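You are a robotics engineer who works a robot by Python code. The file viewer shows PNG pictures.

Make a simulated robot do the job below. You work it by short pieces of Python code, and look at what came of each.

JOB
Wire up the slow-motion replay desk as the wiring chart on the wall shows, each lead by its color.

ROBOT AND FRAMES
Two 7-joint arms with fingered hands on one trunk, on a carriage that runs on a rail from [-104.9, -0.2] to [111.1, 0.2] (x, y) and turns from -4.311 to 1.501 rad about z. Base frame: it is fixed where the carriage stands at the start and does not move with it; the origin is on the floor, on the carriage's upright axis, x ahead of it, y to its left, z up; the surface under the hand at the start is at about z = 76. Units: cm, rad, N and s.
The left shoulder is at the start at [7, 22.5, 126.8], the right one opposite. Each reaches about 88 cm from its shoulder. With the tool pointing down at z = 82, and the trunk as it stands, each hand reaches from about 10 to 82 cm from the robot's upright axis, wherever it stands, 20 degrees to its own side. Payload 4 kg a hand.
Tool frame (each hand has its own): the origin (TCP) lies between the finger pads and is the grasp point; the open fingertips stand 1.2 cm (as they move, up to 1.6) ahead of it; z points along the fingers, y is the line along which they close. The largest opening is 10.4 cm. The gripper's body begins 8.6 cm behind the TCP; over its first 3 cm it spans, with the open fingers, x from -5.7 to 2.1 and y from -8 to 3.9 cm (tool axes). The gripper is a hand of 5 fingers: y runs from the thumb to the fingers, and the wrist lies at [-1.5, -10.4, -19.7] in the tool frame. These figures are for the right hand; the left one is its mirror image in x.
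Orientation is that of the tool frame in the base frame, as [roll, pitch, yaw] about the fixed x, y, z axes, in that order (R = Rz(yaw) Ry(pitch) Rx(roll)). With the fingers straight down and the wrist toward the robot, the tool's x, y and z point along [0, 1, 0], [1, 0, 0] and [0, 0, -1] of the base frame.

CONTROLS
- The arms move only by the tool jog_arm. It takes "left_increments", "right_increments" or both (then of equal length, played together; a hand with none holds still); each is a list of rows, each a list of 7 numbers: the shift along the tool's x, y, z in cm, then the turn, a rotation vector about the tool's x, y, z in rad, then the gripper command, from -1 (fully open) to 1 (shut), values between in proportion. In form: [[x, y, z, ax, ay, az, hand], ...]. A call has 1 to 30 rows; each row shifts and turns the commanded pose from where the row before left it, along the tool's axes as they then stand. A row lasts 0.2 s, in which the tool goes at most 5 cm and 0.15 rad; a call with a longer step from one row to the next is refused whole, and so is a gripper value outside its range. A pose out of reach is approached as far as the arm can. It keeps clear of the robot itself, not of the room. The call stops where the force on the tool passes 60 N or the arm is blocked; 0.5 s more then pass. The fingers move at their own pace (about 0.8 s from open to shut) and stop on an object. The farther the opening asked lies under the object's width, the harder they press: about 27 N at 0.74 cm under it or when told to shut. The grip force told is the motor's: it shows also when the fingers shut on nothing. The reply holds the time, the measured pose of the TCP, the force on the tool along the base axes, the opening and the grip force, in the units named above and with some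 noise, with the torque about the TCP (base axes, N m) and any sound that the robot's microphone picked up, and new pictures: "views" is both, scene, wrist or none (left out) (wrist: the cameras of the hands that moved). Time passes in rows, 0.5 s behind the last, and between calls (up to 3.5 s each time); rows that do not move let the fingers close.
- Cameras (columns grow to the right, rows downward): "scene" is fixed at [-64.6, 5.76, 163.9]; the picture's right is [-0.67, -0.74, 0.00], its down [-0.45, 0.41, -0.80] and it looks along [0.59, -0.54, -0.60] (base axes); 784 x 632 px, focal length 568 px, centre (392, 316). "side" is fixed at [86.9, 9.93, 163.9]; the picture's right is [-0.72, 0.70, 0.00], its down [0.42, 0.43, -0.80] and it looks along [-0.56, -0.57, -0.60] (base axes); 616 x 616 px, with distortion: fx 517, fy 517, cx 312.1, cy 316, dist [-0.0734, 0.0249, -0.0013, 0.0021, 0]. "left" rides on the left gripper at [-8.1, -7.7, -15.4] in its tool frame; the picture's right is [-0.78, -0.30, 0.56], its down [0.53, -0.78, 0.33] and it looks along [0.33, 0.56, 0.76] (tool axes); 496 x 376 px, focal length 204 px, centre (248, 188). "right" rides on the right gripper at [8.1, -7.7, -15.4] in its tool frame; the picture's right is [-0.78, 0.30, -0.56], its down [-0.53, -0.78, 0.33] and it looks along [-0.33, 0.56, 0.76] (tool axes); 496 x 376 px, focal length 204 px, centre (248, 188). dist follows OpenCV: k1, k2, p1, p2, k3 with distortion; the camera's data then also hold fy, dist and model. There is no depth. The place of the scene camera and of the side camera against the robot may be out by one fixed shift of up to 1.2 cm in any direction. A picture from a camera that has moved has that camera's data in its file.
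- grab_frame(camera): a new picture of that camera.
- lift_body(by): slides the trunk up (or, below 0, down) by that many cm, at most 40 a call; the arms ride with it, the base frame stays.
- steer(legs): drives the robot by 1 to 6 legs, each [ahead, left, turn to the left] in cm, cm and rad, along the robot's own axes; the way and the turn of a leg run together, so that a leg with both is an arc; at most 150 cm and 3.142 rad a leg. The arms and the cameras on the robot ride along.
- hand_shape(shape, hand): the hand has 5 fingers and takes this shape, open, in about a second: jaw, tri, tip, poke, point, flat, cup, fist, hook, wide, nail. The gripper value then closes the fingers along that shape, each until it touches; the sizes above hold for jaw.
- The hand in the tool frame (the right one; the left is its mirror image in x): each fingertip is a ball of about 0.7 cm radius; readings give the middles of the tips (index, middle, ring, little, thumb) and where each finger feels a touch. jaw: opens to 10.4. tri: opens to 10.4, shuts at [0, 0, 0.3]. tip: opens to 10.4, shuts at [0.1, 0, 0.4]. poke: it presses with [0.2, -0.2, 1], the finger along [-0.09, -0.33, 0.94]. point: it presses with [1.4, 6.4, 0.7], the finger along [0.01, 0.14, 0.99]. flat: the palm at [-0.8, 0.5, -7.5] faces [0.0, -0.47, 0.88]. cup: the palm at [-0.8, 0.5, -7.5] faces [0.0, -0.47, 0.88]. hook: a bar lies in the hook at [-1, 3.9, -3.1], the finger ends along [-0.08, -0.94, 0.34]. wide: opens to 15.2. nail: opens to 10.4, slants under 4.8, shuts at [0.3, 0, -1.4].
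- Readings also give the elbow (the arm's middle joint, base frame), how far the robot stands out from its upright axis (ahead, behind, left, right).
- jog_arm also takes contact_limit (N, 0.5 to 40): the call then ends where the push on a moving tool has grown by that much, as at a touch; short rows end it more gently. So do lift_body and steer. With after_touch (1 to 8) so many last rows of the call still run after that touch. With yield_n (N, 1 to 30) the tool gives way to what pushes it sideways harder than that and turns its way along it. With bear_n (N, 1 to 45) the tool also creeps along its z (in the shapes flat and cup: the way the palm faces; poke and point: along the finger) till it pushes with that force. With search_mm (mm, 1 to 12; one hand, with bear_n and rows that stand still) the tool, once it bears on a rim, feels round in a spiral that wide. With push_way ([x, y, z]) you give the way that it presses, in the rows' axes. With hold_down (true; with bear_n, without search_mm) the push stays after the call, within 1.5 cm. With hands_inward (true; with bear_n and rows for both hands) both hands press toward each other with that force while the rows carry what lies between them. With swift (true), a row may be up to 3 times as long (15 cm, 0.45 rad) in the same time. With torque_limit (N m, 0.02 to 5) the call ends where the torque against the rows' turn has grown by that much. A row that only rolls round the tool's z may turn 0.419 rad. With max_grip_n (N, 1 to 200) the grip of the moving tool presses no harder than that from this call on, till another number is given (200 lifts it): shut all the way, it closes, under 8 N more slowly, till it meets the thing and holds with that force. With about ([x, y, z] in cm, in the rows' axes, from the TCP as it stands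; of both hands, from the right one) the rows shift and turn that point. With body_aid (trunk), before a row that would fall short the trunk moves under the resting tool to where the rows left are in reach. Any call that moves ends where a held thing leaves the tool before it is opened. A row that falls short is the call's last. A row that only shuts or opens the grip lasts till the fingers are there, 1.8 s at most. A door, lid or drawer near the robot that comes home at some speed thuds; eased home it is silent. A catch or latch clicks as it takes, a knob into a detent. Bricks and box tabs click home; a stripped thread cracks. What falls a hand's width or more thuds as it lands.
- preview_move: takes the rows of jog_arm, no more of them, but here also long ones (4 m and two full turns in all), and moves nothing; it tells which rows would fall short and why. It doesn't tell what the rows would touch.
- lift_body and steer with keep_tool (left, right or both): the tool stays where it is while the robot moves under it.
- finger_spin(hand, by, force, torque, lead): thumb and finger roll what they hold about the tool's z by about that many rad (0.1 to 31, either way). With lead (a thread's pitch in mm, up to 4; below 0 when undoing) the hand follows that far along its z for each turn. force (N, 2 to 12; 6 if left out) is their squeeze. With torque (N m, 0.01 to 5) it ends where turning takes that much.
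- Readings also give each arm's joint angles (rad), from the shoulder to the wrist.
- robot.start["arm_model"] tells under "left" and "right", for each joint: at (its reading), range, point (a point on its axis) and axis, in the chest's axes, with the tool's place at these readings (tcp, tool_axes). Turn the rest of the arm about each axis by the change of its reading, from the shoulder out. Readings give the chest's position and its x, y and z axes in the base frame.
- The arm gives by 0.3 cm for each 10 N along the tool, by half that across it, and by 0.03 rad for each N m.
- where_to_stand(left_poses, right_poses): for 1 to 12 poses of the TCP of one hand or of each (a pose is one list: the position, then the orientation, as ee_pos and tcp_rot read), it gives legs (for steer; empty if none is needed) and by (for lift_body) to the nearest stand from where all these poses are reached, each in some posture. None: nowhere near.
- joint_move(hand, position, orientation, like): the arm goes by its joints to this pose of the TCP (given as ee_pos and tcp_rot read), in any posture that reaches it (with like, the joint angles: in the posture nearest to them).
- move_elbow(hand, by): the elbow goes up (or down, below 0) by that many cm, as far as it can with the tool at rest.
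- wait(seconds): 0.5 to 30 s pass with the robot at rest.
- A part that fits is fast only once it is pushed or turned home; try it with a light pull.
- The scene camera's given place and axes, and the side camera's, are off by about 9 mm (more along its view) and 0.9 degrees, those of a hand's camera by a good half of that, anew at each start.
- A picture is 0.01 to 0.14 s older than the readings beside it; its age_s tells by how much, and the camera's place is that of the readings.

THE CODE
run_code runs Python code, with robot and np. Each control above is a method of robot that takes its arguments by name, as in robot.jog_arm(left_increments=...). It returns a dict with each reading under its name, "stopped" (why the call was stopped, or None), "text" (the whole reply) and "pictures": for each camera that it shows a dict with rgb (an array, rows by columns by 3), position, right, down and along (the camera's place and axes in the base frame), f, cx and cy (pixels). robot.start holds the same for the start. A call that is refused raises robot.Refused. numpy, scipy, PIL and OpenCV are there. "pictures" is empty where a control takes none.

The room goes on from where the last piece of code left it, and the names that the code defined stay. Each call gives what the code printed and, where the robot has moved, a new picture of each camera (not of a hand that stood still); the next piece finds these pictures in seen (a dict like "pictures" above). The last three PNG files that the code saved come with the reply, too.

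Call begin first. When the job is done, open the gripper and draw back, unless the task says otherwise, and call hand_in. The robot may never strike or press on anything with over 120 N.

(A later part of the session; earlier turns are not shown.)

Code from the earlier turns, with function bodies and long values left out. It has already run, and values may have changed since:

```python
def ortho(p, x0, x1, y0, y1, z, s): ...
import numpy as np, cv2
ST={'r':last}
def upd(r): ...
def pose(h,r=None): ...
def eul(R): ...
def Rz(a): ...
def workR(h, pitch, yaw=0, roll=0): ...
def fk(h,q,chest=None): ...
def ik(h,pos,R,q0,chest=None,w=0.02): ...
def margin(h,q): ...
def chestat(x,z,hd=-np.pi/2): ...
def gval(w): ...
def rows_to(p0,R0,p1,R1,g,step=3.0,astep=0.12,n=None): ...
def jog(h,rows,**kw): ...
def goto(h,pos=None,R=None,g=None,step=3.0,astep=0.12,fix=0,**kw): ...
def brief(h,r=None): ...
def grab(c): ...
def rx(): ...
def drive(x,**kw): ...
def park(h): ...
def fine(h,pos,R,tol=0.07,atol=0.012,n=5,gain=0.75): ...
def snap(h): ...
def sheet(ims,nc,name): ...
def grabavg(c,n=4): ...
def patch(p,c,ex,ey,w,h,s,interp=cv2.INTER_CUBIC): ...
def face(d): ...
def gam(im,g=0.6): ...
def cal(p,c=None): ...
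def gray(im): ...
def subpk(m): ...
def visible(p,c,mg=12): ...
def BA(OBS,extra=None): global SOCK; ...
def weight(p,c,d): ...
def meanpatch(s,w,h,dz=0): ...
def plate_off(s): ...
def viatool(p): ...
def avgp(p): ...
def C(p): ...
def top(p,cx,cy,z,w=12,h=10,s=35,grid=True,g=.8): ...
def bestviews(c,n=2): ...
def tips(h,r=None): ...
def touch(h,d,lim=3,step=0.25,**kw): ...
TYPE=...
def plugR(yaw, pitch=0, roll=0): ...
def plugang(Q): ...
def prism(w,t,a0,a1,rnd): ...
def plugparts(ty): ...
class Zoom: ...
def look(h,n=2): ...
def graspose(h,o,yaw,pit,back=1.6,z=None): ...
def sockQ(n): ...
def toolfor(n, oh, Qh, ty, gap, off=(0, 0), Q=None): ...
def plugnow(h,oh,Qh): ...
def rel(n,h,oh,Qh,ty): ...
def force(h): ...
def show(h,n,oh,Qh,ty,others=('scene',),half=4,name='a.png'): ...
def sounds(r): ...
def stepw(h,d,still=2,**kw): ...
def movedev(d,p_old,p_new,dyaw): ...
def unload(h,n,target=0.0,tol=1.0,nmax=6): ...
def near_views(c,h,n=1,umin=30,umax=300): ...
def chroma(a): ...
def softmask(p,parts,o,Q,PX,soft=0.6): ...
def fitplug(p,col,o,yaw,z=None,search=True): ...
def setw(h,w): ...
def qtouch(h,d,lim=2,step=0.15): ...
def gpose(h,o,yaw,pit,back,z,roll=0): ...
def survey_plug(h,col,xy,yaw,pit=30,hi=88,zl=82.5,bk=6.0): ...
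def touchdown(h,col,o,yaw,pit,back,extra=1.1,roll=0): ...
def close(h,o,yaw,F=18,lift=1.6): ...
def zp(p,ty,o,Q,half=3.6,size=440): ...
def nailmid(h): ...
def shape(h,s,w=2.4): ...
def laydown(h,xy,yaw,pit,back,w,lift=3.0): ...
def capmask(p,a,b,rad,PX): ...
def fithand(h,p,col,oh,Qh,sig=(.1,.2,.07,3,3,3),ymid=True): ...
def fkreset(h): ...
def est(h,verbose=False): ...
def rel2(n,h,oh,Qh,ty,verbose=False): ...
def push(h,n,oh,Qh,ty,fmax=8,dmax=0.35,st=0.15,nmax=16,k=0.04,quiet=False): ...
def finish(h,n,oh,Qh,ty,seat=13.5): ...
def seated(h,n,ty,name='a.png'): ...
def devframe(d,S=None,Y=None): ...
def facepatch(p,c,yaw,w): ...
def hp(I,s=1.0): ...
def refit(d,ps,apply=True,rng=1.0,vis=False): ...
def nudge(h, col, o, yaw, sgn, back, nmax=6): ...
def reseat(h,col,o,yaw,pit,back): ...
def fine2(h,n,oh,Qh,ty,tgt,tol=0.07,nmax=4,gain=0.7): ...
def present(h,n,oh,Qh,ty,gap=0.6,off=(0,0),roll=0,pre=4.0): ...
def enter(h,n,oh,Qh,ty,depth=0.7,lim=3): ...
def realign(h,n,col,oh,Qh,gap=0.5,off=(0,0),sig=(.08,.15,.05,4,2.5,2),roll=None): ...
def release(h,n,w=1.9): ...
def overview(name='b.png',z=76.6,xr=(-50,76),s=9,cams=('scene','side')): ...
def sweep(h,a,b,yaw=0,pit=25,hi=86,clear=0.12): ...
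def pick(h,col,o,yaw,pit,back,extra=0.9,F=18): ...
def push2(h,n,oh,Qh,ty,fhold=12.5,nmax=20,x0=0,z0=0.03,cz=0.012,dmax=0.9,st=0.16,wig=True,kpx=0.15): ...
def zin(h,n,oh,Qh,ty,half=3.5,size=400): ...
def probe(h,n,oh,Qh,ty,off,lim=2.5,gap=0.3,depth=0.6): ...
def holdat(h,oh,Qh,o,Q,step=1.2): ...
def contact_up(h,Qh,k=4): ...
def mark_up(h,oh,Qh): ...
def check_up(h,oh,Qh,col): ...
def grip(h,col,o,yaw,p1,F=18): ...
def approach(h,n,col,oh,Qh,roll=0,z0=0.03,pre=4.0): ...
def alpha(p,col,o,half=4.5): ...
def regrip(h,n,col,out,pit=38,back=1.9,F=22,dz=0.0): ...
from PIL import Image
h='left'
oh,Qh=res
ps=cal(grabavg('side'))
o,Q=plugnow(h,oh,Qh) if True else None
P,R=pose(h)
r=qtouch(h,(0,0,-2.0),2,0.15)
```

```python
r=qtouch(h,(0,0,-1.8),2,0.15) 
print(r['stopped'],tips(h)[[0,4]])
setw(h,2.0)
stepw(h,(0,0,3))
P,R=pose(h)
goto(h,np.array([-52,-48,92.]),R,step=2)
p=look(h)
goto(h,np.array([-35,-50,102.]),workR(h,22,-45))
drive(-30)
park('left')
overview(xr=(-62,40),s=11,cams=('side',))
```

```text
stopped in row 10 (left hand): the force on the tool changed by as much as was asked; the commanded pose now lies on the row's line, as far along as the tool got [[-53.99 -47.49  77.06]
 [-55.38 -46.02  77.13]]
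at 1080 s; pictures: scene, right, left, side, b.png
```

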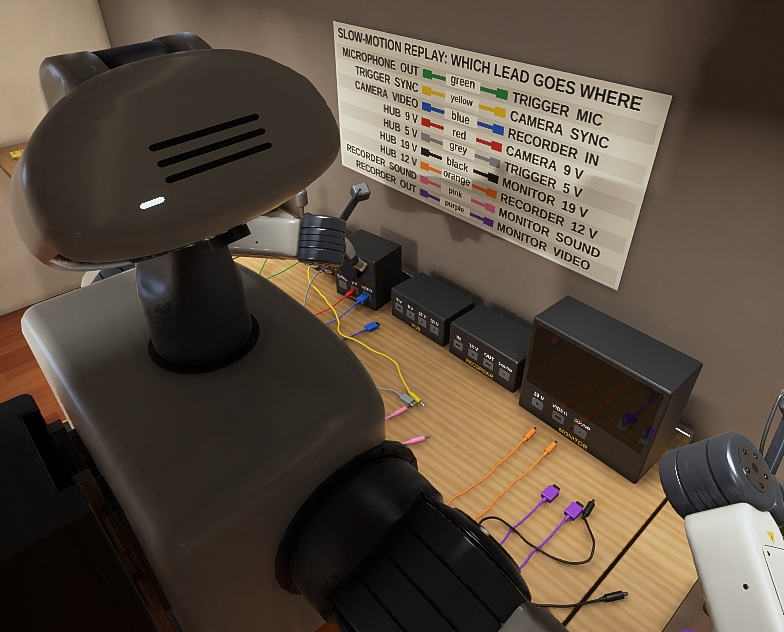

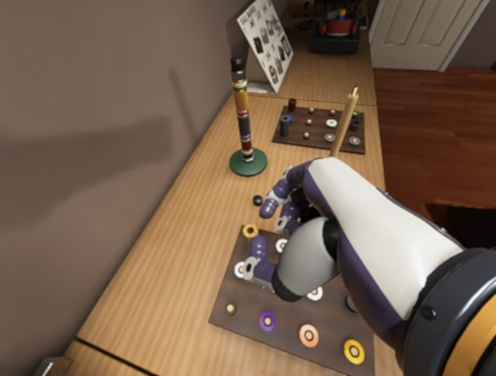

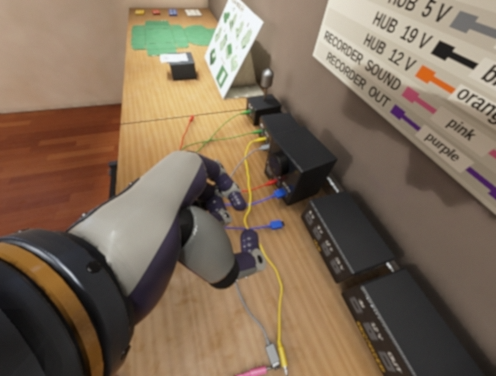

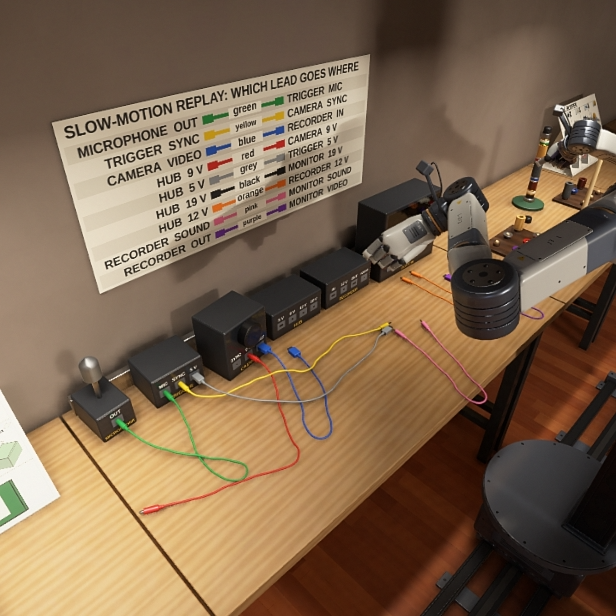

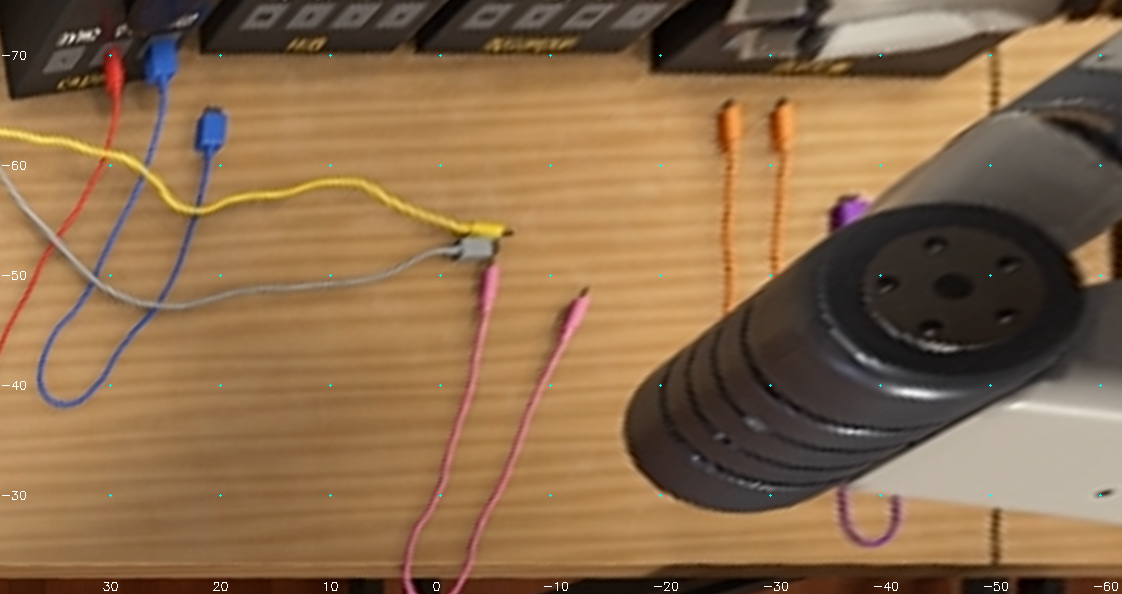

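```python
drive(-20)
sweep('left',(13,-53),(13,-35))
park('left')
drive(-33)
ps=cal(grabavg('side'))
sheet([top(ps,18,-48,76.5,w=70,h=44,s=15)],1,'a.png')
```

```text
sweep z [76.91 76.83] stopped in row 30 (left hand): the force on the tool changed by as much as was asked; the commanded pose now lies on the row's line, as far along as the tool got
at 1104 s; pictures: scene, right, left, side, a.png
```

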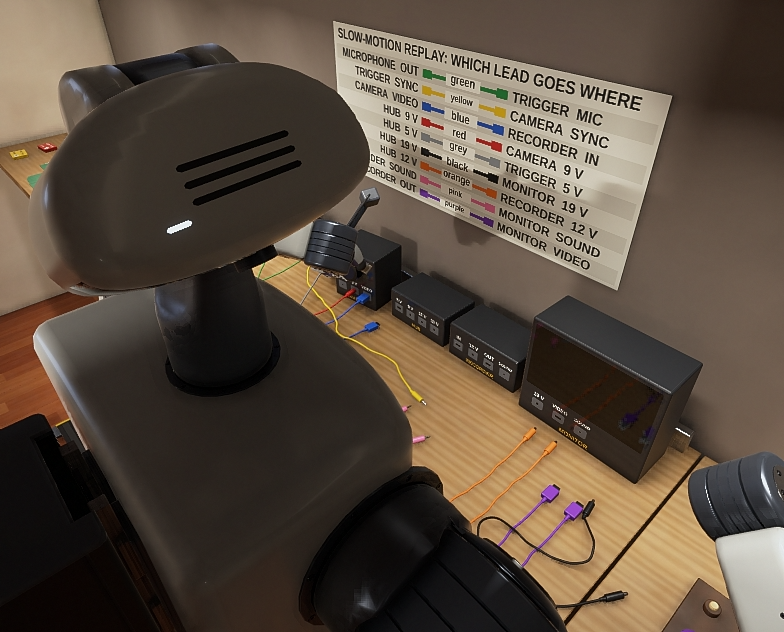

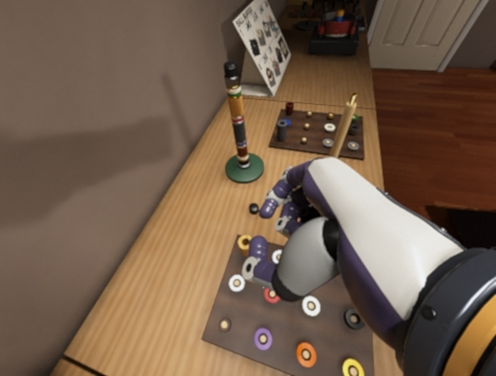

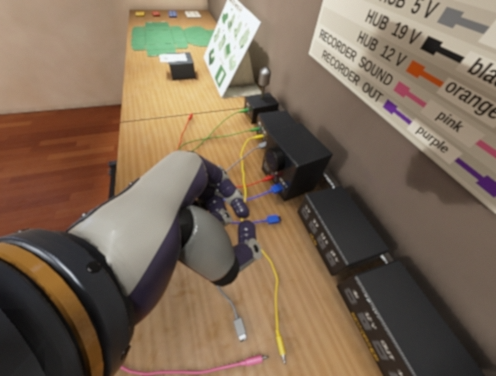

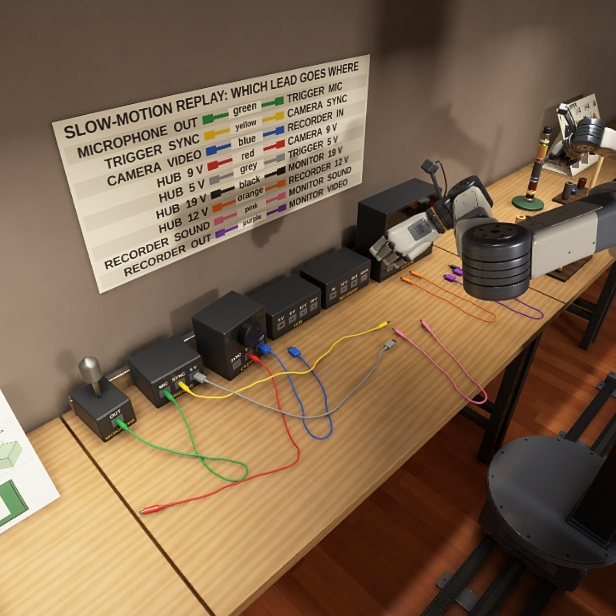

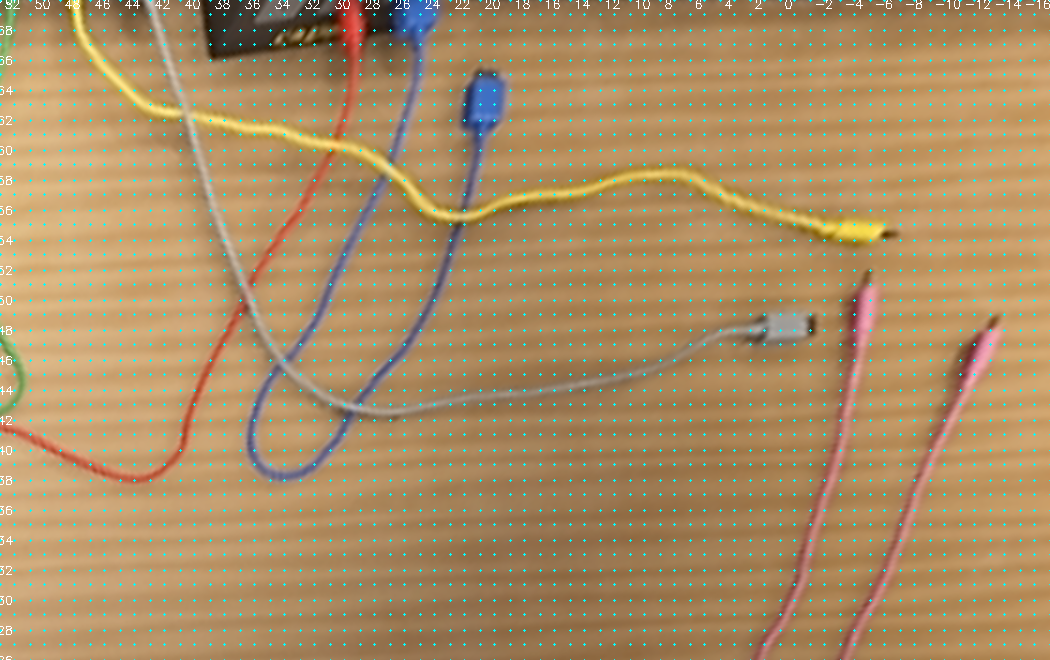

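```python
from scipy.spatial.transform import Rotation as Rot
drive(22)
def canreach(h,pos,R):
    P,R0=pose(h)
    d=R0.T@(np.array(pos)-P); rv=Rot.from_matrix(R0.T@R).as_rotvec()
    r=robot.preview_move(**{h+'_increments':[list(map(float,d))+list(map(float,rv))+[0.5]]})
    return r['text'][:500]
print(canreach('right',(-4,-54,88),workR('right',31,-88)))
print(canreach('right',(-4,-54,76),workR('right',31,-88)))
print(canreach('right',(-4,-54,76),workR('right',31,-55)))
```

```text
right hand would fall short: row 1 (row 1: the arm would meet the robot's body; short by 11.5 cm and 0.75 rad; another posture of the arm reaches the last pose; with body_aid the robot looks for a place from which the rows are in reach)
right fingertips at the last pose, as now bent (base frame): [[-3.5, -52.4, 89.3], [-0.7, -54.3, 91.5], [1.1, -54.5, 91.4], [2.4, -54.7, 91.4], [-3.3, -55.7, 89.4]]
right hand would fall short: row 1 (row 1: joint 7 at its end (1 is at the shoulder); short by 5.0 cm and 0.227 rad; the last pose is in reach with the trunk moved by -5.0 cm; with body_aid the robot looks for a place from which the rows are in reach)
right fingertips at the last pose, as now bent (base frame): [[-3.5, -52.4, 77.3], [-0.7, -54.3, 79.5], [1.1, -54.6, 79.4], [2.4, -54.7, 79.4], [-3.3, -55.7, 77.4]]
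every row is in reach
right fingertips at the last pose, as now bent (base frame): [[-4.5, -52.4, 77.3], [-1.1, -52.5, 79.5], [0.6, -51.7, 79.4], [1.7, -51.2, 79.4], [-2.5, -55.1, 77.4]]
at 1108 s; pictures: scene, right, left, side
```

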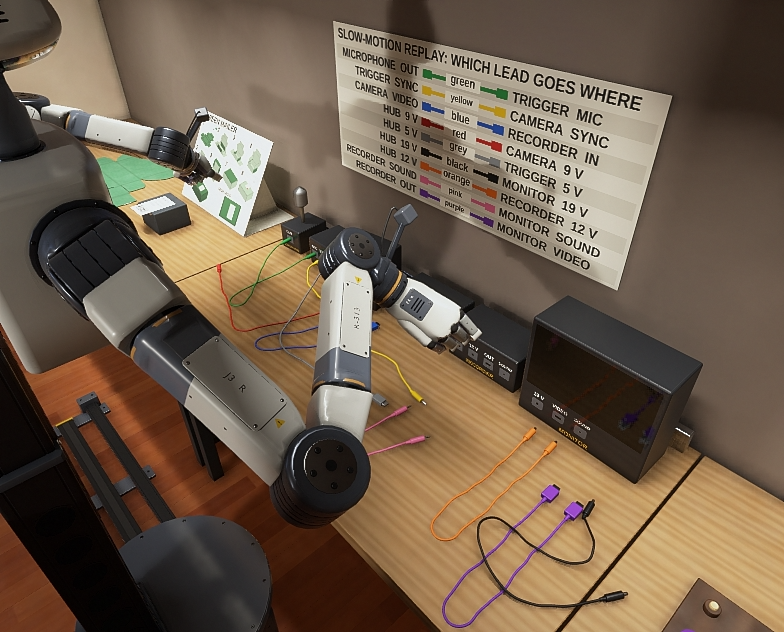

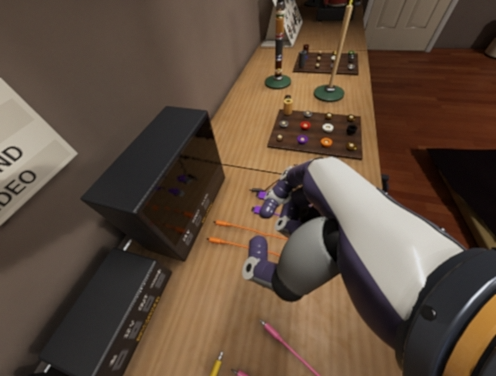

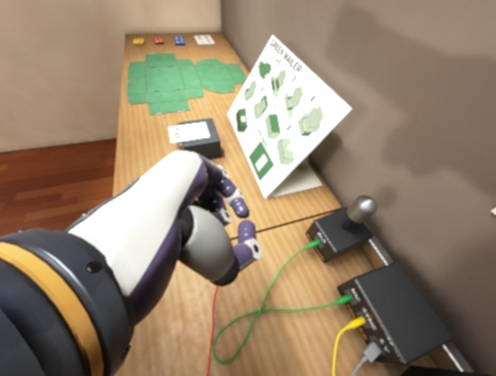

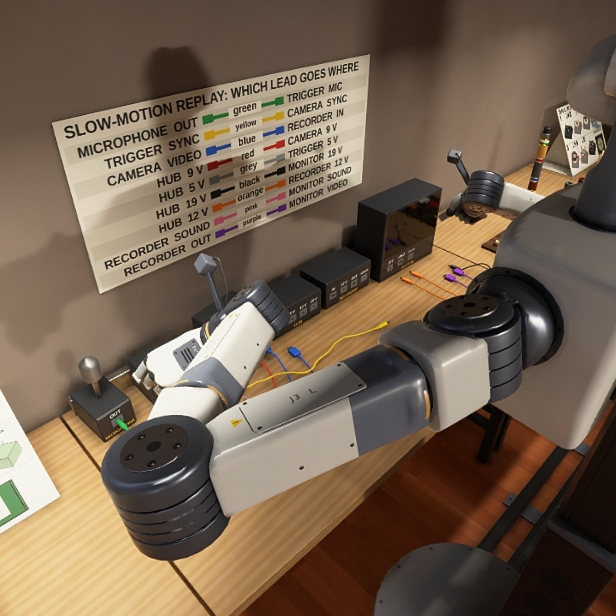

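```python
drive(48)
goto('right',np.array([0,-53,92.]),workR('right',31,-30))
print(canreach('right',(0,-54,88),workR('right',31,-88)))
print(canreach('right',(-4,-54,76),workR('right',31,-88)))
```

```text
every row is in reach
right fingertips at the last pose, as now bent (base frame): [[0.4, -52.3, 89.6], [3.2, -54.2, 91.9], [5.0, -54.4, 91.7], [6.3, -54.6, 91.8], [0.6, -55.6, 89.7]]
right hand would fall short: row 1 (row 1: joint 7 at its end (1 is at the shoulder); short by 2.4 cm and 0.157 rad; the last pose is in reach with the trunk moved by -10.0 cm; with body_aid the robot looks for a place from which the rows are in reach)
right fingertips at the last pose, as now bent (base frame): [[-3.6, -52.2, 77.6], [-0.8, -54.2, 79.9], [1.0, -54.4, 79.7], [2.3, -54.6, 79.8], [-3.3, -55.5, 77.7]]
at 1112 s; pictures: scene, right, left, side
```

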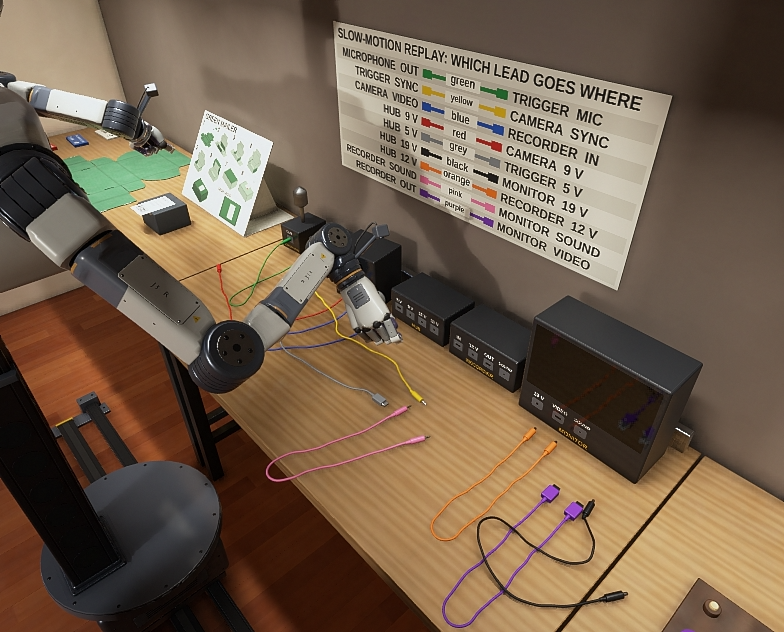

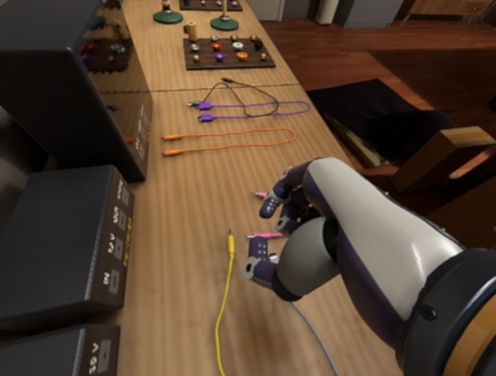

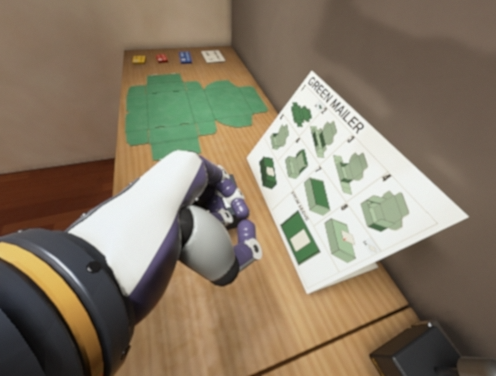

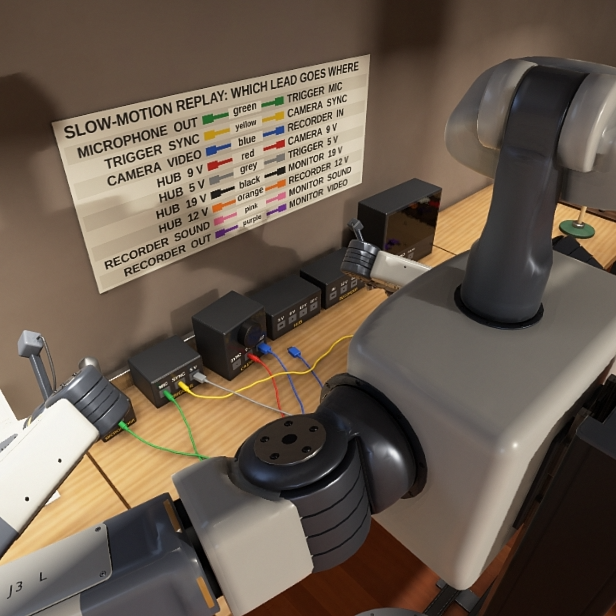

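```python
drive(40)
sweep('right',(3,-61),(9,-49.5))
p=look('right')
pc=cal(grabavg('scene'))
sheet([top(pc,5,-54,76.5,w=36,h=26,s=22)],1,'a.png')
```

```text
sweep z [76.82 76.87] None
at 1130 s; pictures: scene, right, left, side, a.png
```

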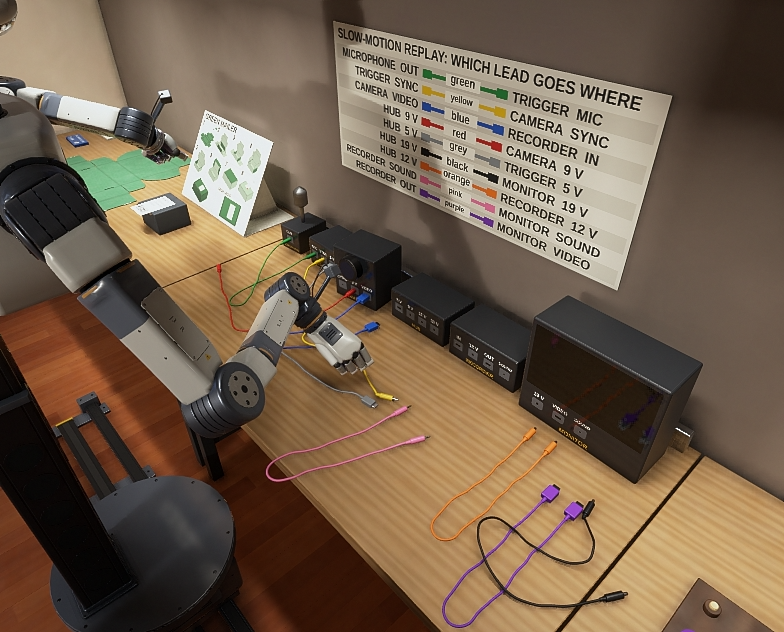

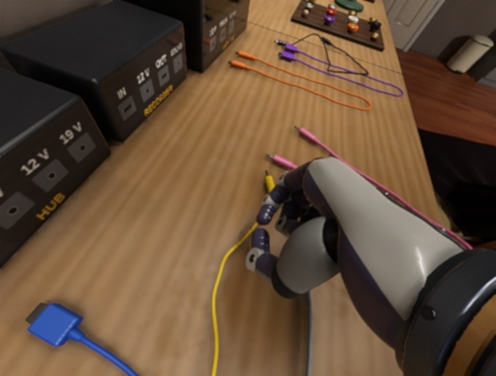

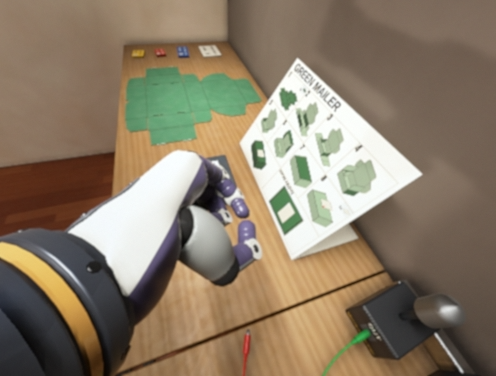

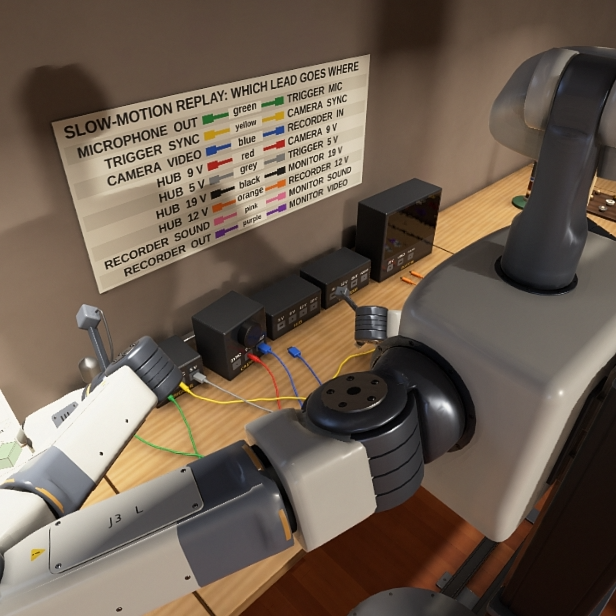

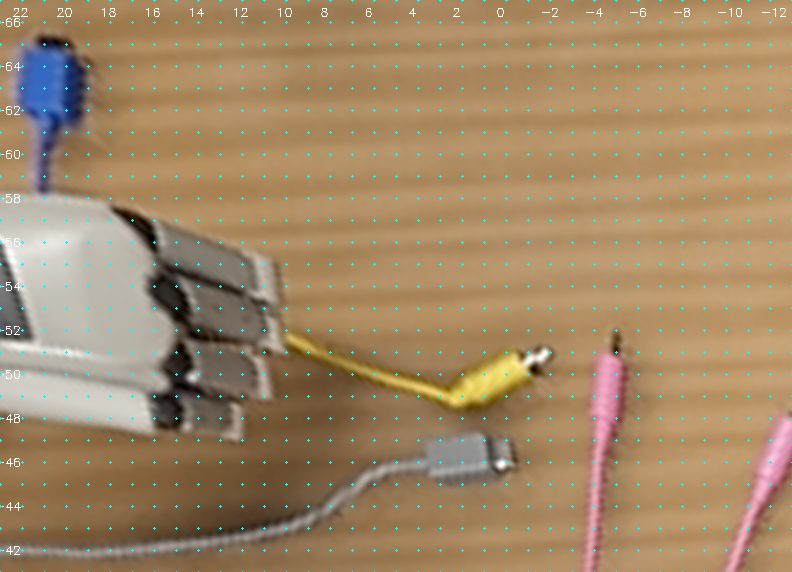

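```python
h='right';col='yellow'
setw(h,1.9)
p,o,yaw,s=survey_plug(h,col,(-1.2,-50.4),-62,pit=31)
print(o,yaw,s)
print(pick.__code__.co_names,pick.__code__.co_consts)
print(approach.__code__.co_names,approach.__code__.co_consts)
```

```text
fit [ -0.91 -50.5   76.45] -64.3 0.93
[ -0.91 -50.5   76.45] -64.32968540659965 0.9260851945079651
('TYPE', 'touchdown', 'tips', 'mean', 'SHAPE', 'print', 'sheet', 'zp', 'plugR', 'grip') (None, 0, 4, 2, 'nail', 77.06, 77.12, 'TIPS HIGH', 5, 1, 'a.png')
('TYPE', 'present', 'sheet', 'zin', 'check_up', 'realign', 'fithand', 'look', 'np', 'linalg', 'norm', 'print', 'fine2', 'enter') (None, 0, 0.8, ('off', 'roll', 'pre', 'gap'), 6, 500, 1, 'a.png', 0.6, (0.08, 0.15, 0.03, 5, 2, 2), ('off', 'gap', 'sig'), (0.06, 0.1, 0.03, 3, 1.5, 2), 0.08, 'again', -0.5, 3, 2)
at 1136 s; pictures: scene, right, side
```

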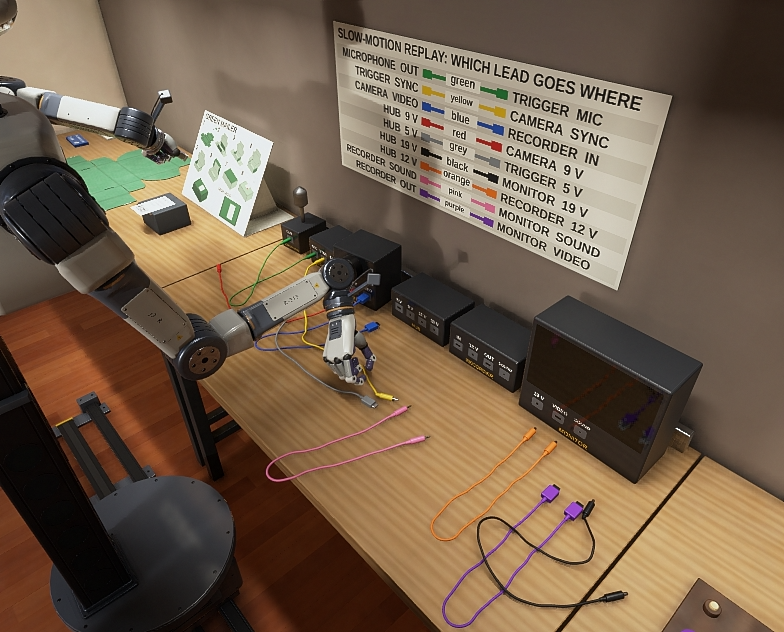

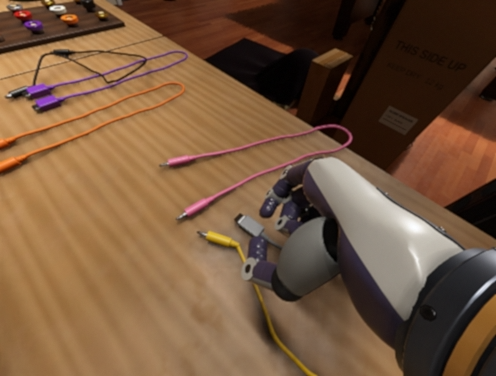

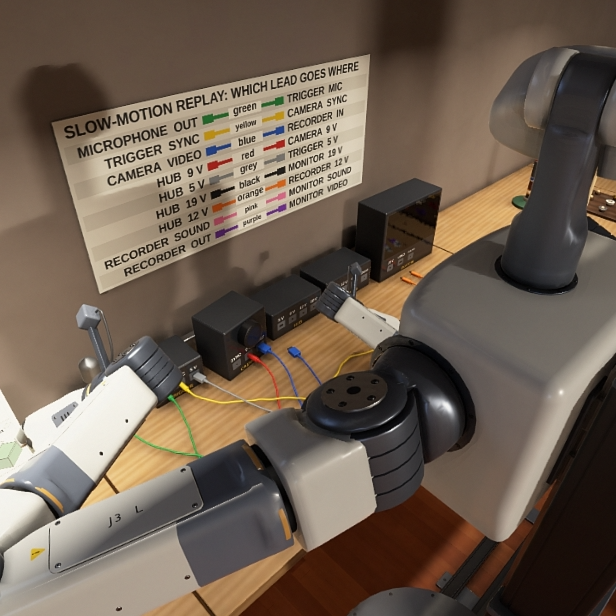

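```python
res=pick(h,col,o,yaw,31,1.9)
print(res);brief(h)
```

```text
touch True None tips rel [[-1.75, -1.7, 1.37], [1.68, -1.76, 1.47]] z [77.82 77.92] q [0.44, -0.01, 0.061, 1.04, -0.782, -1.827, 2.735]
TIPS HIGH
None
ee_pos: [0.2, -49.88, 76.43] | tcp_rot: [3.138, -0.539, -2.688] | wrist_force: [0.0, -0.1, 1.3] | mean force: [-0.23, 0.26, 0.3] | moment: [0.02, 0.0, 0.01] | gripper_width: 2.01 | grip_force: 0.1 | joint angles: [0.44, -0.01, 0.059, 1.04, -0.782, -1.826, 2.735]
at 1143 s; pictures: scene, right, side, a.png
```

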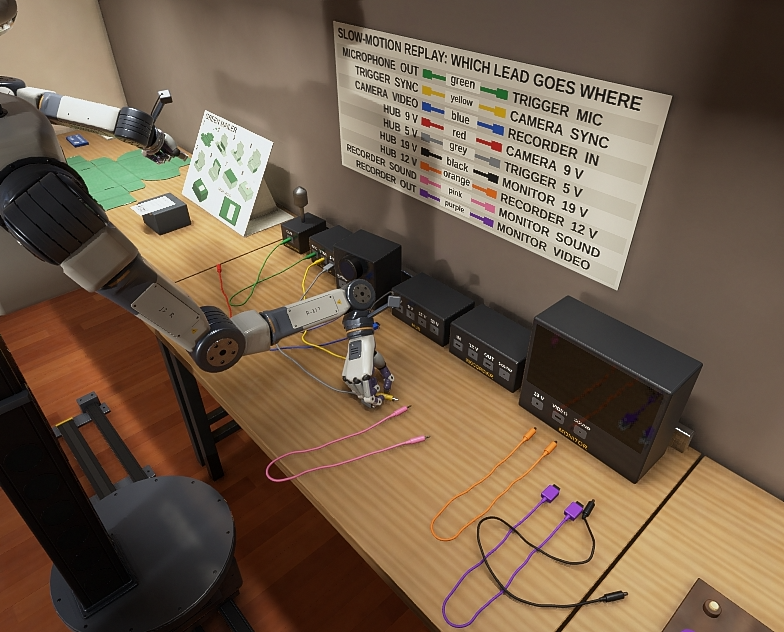

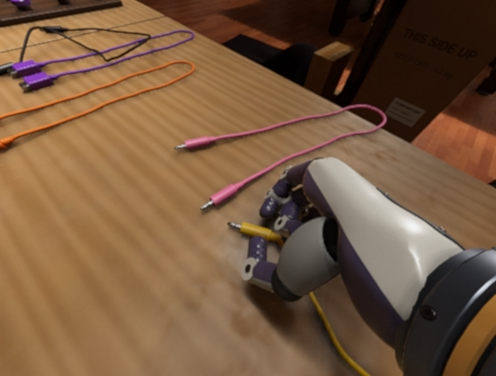

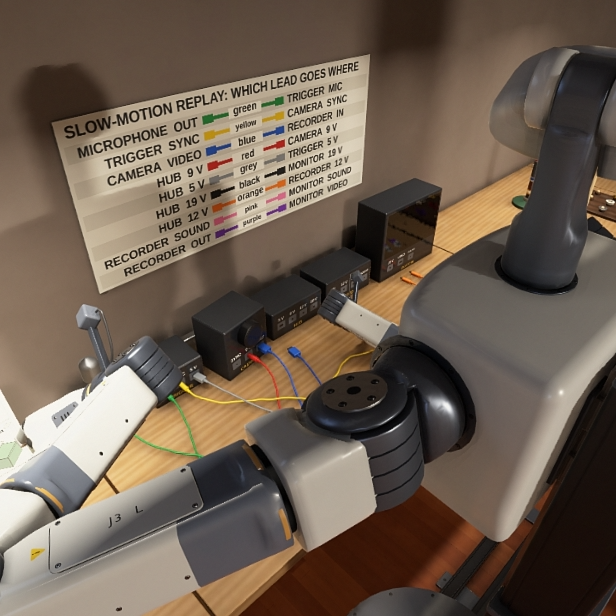

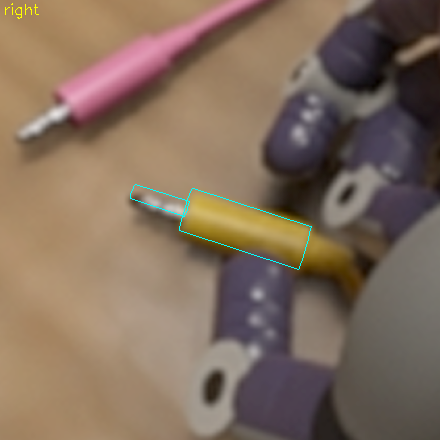

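```python
import dis
def dsrc(f):
    out=[]
    for i in dis.get_instructions(f):
        if i.opname.startswith(('LOAD_FAST','LOAD_CONST','LOAD_GLOBAL','LOAD_ATTR','LOAD_METHOD','LOAD_DEREF')): out.append(str(i.argrepr).replace('NULL + ','').replace('NULL|self + ','.'))
        elif i.opname.startswith('STORE'): out.append('=>'+str(i.argval)+';')
        elif i.opname in('BINARY_OP','COMPARE_OP'): out.append(i.argrepr)
        elif i.opname.startswith('CALL'): out.append('()')
        elif i.opname=='UNARY_NEGATIVE': out.append('neg')
        elif i.opname=='BINARY_SUBSCR': out.append('[]')
        elif 'JUMP_IF' in i.opname: out.append('if')
        elif i.opname=='FOR_ITER': out.append('for')
        elif i.opname.startswith('RETURN'): out.append('ret')
    return ' '.join(out)
for f in (nudge,reseat,touchdown,grip): print(f.__name__,dsrc(f),'\n')
```

```text
nudge plugR + NULL yaw () None None 0 [] sgn * =>sdv; 0 =>tot; range + NULL nmax () for =>i; stepw + NULL h (0, 0, 0.1) 0 () qtouch + NULL h, sdv 0.45 * 4 0.15 ('lim', 'step') () tot 0.45 += =>tot; qtouch + NULL h (0, 0, -1.0) () =>r; tips + NULL h () 0 4 2 [] =>z; z mean + NULL|self () 77.08 bool(<) if stepw + NULL h (0, 0, 0.1) 0 () qtouch + NULL h, sdv 0.6 * 4 0.15 ('lim', 'step') () stepw + NULL h, sdv neg 0.4 * (0, 0, 0.2) + 0 () tot 0.6 += =>tot; look + NULL h () =>p; fitplug + NULL p, col o, sdv max + NULL 0 tot 0.5 - () * + yaw () =>('o', 'yaw'); =>s; print + NULL 'nudged' tot, o round + NULL yaw 1 () round + NULL s 2 () tips + NULL h () 0 4 [] o - plugR + NULL yaw () @ round + NULL|self 2 () tolist + NULL|self () () p, o yaw ret 

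reseat gpose + NULL h, o yaw, pit back 77.5 () =>('t', 'R'); goto + NULL h, t R 0.4 0.05 ('step', 'astep') () fine + NULL h, t R 3 ('n',) () qtouch + NULL h (0, 0, -1.2) () =>r; tips + NULL h () 0 4 [] =>tp; print + NULL 'touch' bool + NULL r 'stopped' [] () r get + NULL|self h '_touch' + () 'tips rel' tp, o - plugR + NULL yaw () @ round + NULL|self 2 () tolist + NULL|self () 'z' tp None None 2 [] round + NULL|self 2 () () look + NULL h () ret 

touchdown PT TYPE col [] [] =>k; setw + NULL h, k 'w' [] extra + () gpose + NULL h, o yaw, pit back 78.3 roll () =>('t', 'R'); goto + NULL h, t (0, 0, 2.0) + R 1.5 ('step',) () goto + NULL h, t R 0.7 ('step',) () fine + NULL h, t R () =>e; qtouch + NULL h (0, 0, -2.0) () =>r; tips + NULL h () 0 4 [] =>tp; plugR + NULL yaw () =>Q; print + NULL 'touch' bool + NULL r 'stopped' [] () r get + NULL|self h '_touch' + () 'tips rel' tp, o - Q @ round + NULL|self 2 () tolist + NULL|self () 'z' tp None None 2 [] round + NULL|self 2 () 'q' r, h '_joint angles' + [] () look + NULL h () ret 

grip TYPE col [] =>ty; close + NULL h, o yaw, F () =>('oh', 'Qh'); =>('p2', 'p3'); fithand + NULL h, p3 col, oh Qh () =>('oh', 'Qh'); plugnow + NULL h, oh Qh () =>('oo', 'Q'); mark_up + NULL h, oh Qh () sheet + NULL zp + NULL p1, ty o plugR + NULL yaw () 360 ('size',) () zp + NULL p3, ty oo, Q 360 ('size',) () 2 'c.png' () oh, Qh ret
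at 1143 s; pictures: none, as the robot has not moved
```

```python
p,o,yaw=nudge(h,col,o,yaw,+1,1.9)
p1=reseat(h,col,o,yaw,31,1.9)
sheet([zp(p1,TYPE[col],o,plugR(yaw))],1,'a.png')
```

```text
nudged 2.85 [  0.06 -52.48  76.45] -62.1 0.7 [[-1.57, -1.73, 0.73], [1.85, -1.75, 0.72]]
touch True None tips rel [[-1.68, -1.88, 0.4], [1.86, -1.95, 0.48]] z [76.85 76.93]
at 1165 s; pictures: scene, right, side, a.png
```

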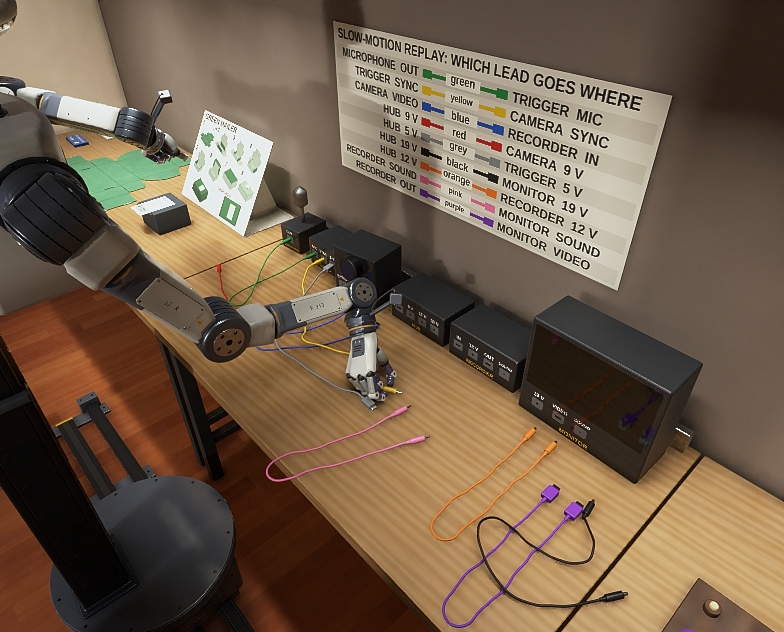

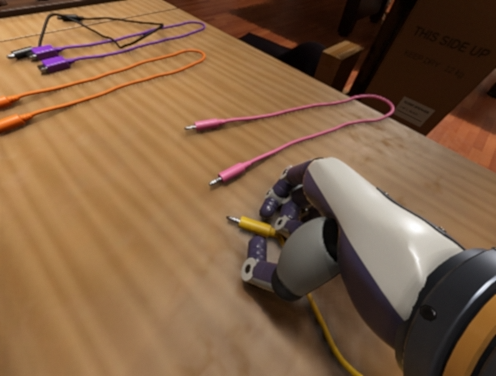

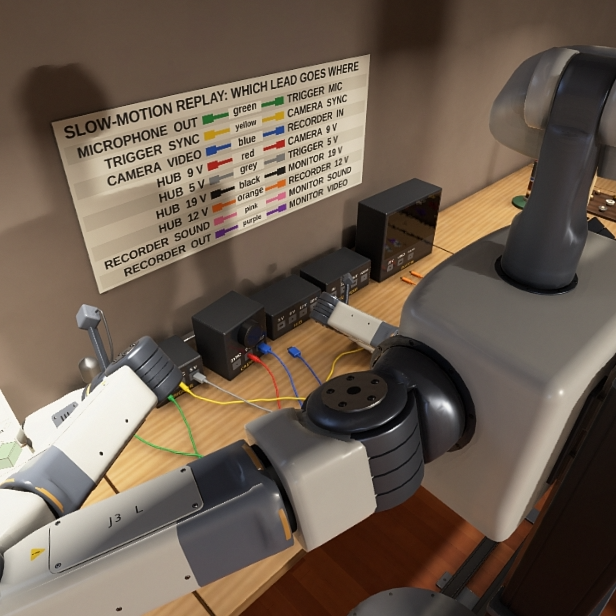

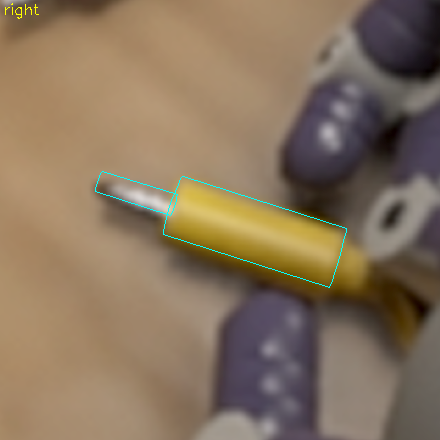

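```python
oh,Qh=grip(h,col,o,yaw,p1)
print(oh,Qh);brief(h)
for f in (approach,push2,finish,check_up,present): print(f.__name__,dsrc(f),'\n')
```

```text
shut w 0.83 4.8 [[0.13, 0.78, -0.98], None, None, None, [0.08, -0.85, -1.26]]
held w 0.38 8.5 [[0.35, 0.42, -1.05], None, None, None, [0.29, -0.58, -1.25]] [0.4, 0.78, -1.28] [0.24, -1.2, -1.5]
inhand d(side,fwd,up,yaw,pitch,roll) [ 0.14 -0.03 -0.02  1.34 -0.65  0.05] tip shift [ 0.21 -0.03 -0.05]
up0 1.1 1.01
[ 1.79 -0.16 -0.08] [[-0.02  0.85  0.52]
 [-1.   -0.02  0.  ]
 [-0.02  0.52 -0.85]]
ee_pos: [1.48, -51.8, 76.72] | tcp_rot: [3.139, -0.541, -2.653] | wrist_force: [-0.5, 0.5, 0.1] | mean force: [-0.08, 0.23, -0.45] | moment: [0.01, 0.02, 0.01] | gripper_width: 0.38 | grip_force: 8.3 | touch: [[0.34, 0.35, -1.22], -, -, -, [0.35, -0.59, -1.17]] | joint angles: [0.489, -0.03, 0.051, 0.977, -0.799, -1.806, 2.735]
approach TYPE col [] =>ty; present + NULL h, n oh, Qh ty 0 z0 roll, pre 0.8 ('off', 'roll', 'pre', 'gap') () if sheet + NULL zin + NULL h, n oh, Qh ty 6 500 () 1 'a.png' () oh, Qh None ret check_up + NULL h, oh Qh, col () =>oh; realign + NULL h, n col, oh Qh 0 z0 0.6 (0.08, 0.15, 0.03, 5, 2, 2) ('off', 'gap', 'sig') () =>('oh', 'Qh'); fithand + NULL h look + NULL h () col, oh Qh (0.06, 0.1, 0.03, 3, 1.5, 2) () =>('oh2', 'Qh2'); np linalg norm + NULL|self oh2, Qh2 None None 1 [] + oh - Qh None None 1 [] - () 0.08 bool(>) if oh2, Qh2 =>('Qh', 'oh'); print + NULL 'again' fine2 + NULL h, n oh, Qh ty 0 -0.5 z0 () () zin + NULL h, n oh, Qh ty 3 () =>i0; enter + NULL h, n oh, Qh ty () =>e; sheet + NULL i0 zin + NULL h, n oh, Qh ty 3 () 2 'a.png' () oh, Qh e ret 

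push2 sockQ + NULL n () =>('Qs', 'Qs'); T force + NULL h () @ =>F; rel2 + NULL n, h oh, Qh ty () =>e; =>log; =>s; 0 =>stall; ((0, 0.15), (0, 0.28), (0.16, 0.15), (-0.16, 0.15), (0, -0.12), (0.16, -0.05), (-0.16, -0.05), (0, 0.35), (0.28, 0.1), (-0.28, 0.1), (0, -0.25)) =>W; (0, 0) =>w; range + NULL nmax () for =>i; F 1 [] neg =>fa; fa fhold 1.0 - bool(>) if wig if stall 2 len + NULL W () * bool(>=) if W stall 2 // [] =>w; stall 1 += =>stall; np sign + NULL|self F () np maximum + NULL|self abs + NULL F () 0.4 - 0 () * =>lat; w (0, 0) bool(==) if kpx 0.5 =>kx; np array + NULL|self kx x0 w 0 [] + e 0 [] - * 0.035 lat 0 [] * + 0 0.5 z0, cz max + NULL fa 0 () * + w 1 [] + e 2 [] - * 0.02 lat 2 [] * + () =>d; np clip + NULL|self d -0.13 0.13 () =>d; max + NULL abs + NULL F 0 [] () abs + NULL F 2 [] () () 3.5 bool(<) if np clip + NULL|self fhold 0.5 + fa - 0.05 * -0.1 st () 0 d 1 =>None; stepw + NULL h, Qs d @ 3 () =>r; Qs T force + NULL h () @ =>F; sounds + NULL r () =>s; rel2 + NULL n, h oh, Qh ty () =>e; log append + NULL|self '[%.2f %.2f %.2f|%.1f %.1f %.1f]%s' e F s if s '' () % () r 'stopped' [] if s if e 1 [] PT ty [] 'pl' [] dmax + bool(>) if F 1 [] neg fhold 8 + bool(>) if print + NULL ' ' join + NULL|self log () 'w' ST 'r' [] h '_gripper_width' + [] ST 'r' [] h '_grip_force' + [] () s ret 

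finish sockQ + NULL n () T force + NULL h () @ 1 [] neg seat bool(<) if push + NULL h, n oh, Qh ty, seat 3 4 ('fmax', 'dmax', 'nmax') () unload + NULL h, n 1.5 ('tol',) () rel2 + NULL n, h oh, Qh ty () =>e0; unload + NULL h, n 2.5 1.2 4 ('target', 'tol', 'nmax') () =>F; rel2 + NULL n, h oh, Qh ty () =>e1; sounds + NULL ST 'r' [] () =>s; unload + NULL h, n 1.3 4 ('tol', 'nmax') () =>F2; print + NULL 'pull test' F 'moved' e1, e0 - 1 [] round + NULL|self 2 () 'depth' e1 1 [] round + NULL|self 2 () s, F2 () release + NULL h, n PT ty [] 'w' [] 0.8 + () ret 

check_up PT TYPE col [] [] 'rnd' [] if oh ret UP0 h [] =>('c0', 'Q0'); =>a0; contact_up + NULL h, Q0 () c0 - =>('d', 'oh'); Qh None None 1 [] 1.7 * - Q0 None None 2 [] @ a0 - =>m; print + NULL 'height in pinch: touch' round + NULL d 2 () 'model' round + NULL m 2 () () abs + NULL d, m - () 0.12 bool(>) if oh, Q0 None None 2 [] d, m - * 0.8 * + ret oh ret 

present plugR + NULL YAW DOF n [] [] 0 roll () =>Q; toolfor + NULL n, oh Qh, ty pre, off Q () =>('t', 'R'); pose + NULL h () =>('p0', 'R0'); p0 2 [] t 2 [] 0.3 - bool(<) if goto + NULL h, p0 0 [] p0 1 [] t 2 [] R0 0.8 ('step',) () p0 2 [] t 2 [] 3 + bool(>) if goto + NULL h, t 0 [] t 1 [] 1.5 + p0 2 [] R 1.2 0.07 ('step', 'astep') () =>r; r 'stopped' [] if ret goto + NULL h, t R 1.0 0.07 ('step', 'astep') () =>r; r 'stopped' [] if ret fine + NULL h, t R 0.25 2 ('tol', 'n') () toolfor + NULL n, oh Qh, ty gap, off Q () =>('t', 'R'); goto + NULL h, t R 0.5 4 ('step', 'contact_limit') () =>r; r 'stopped' [] if brief + NULL h () ret fkreset + NULL h () print + NULL 'presented' fine2 + NULL h, n oh, Qh ty, off 0 [] gap neg off 1 [] () plugang + NULL plugnow + NULL h, oh Qh () 1 [] () 'q' ST 'r' [] h '_joint angles' + [] ST 'r' [] get + NULL|self h '_touch' + () () ret
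at 1173 s; pictures: scene, right, side, c.png
```

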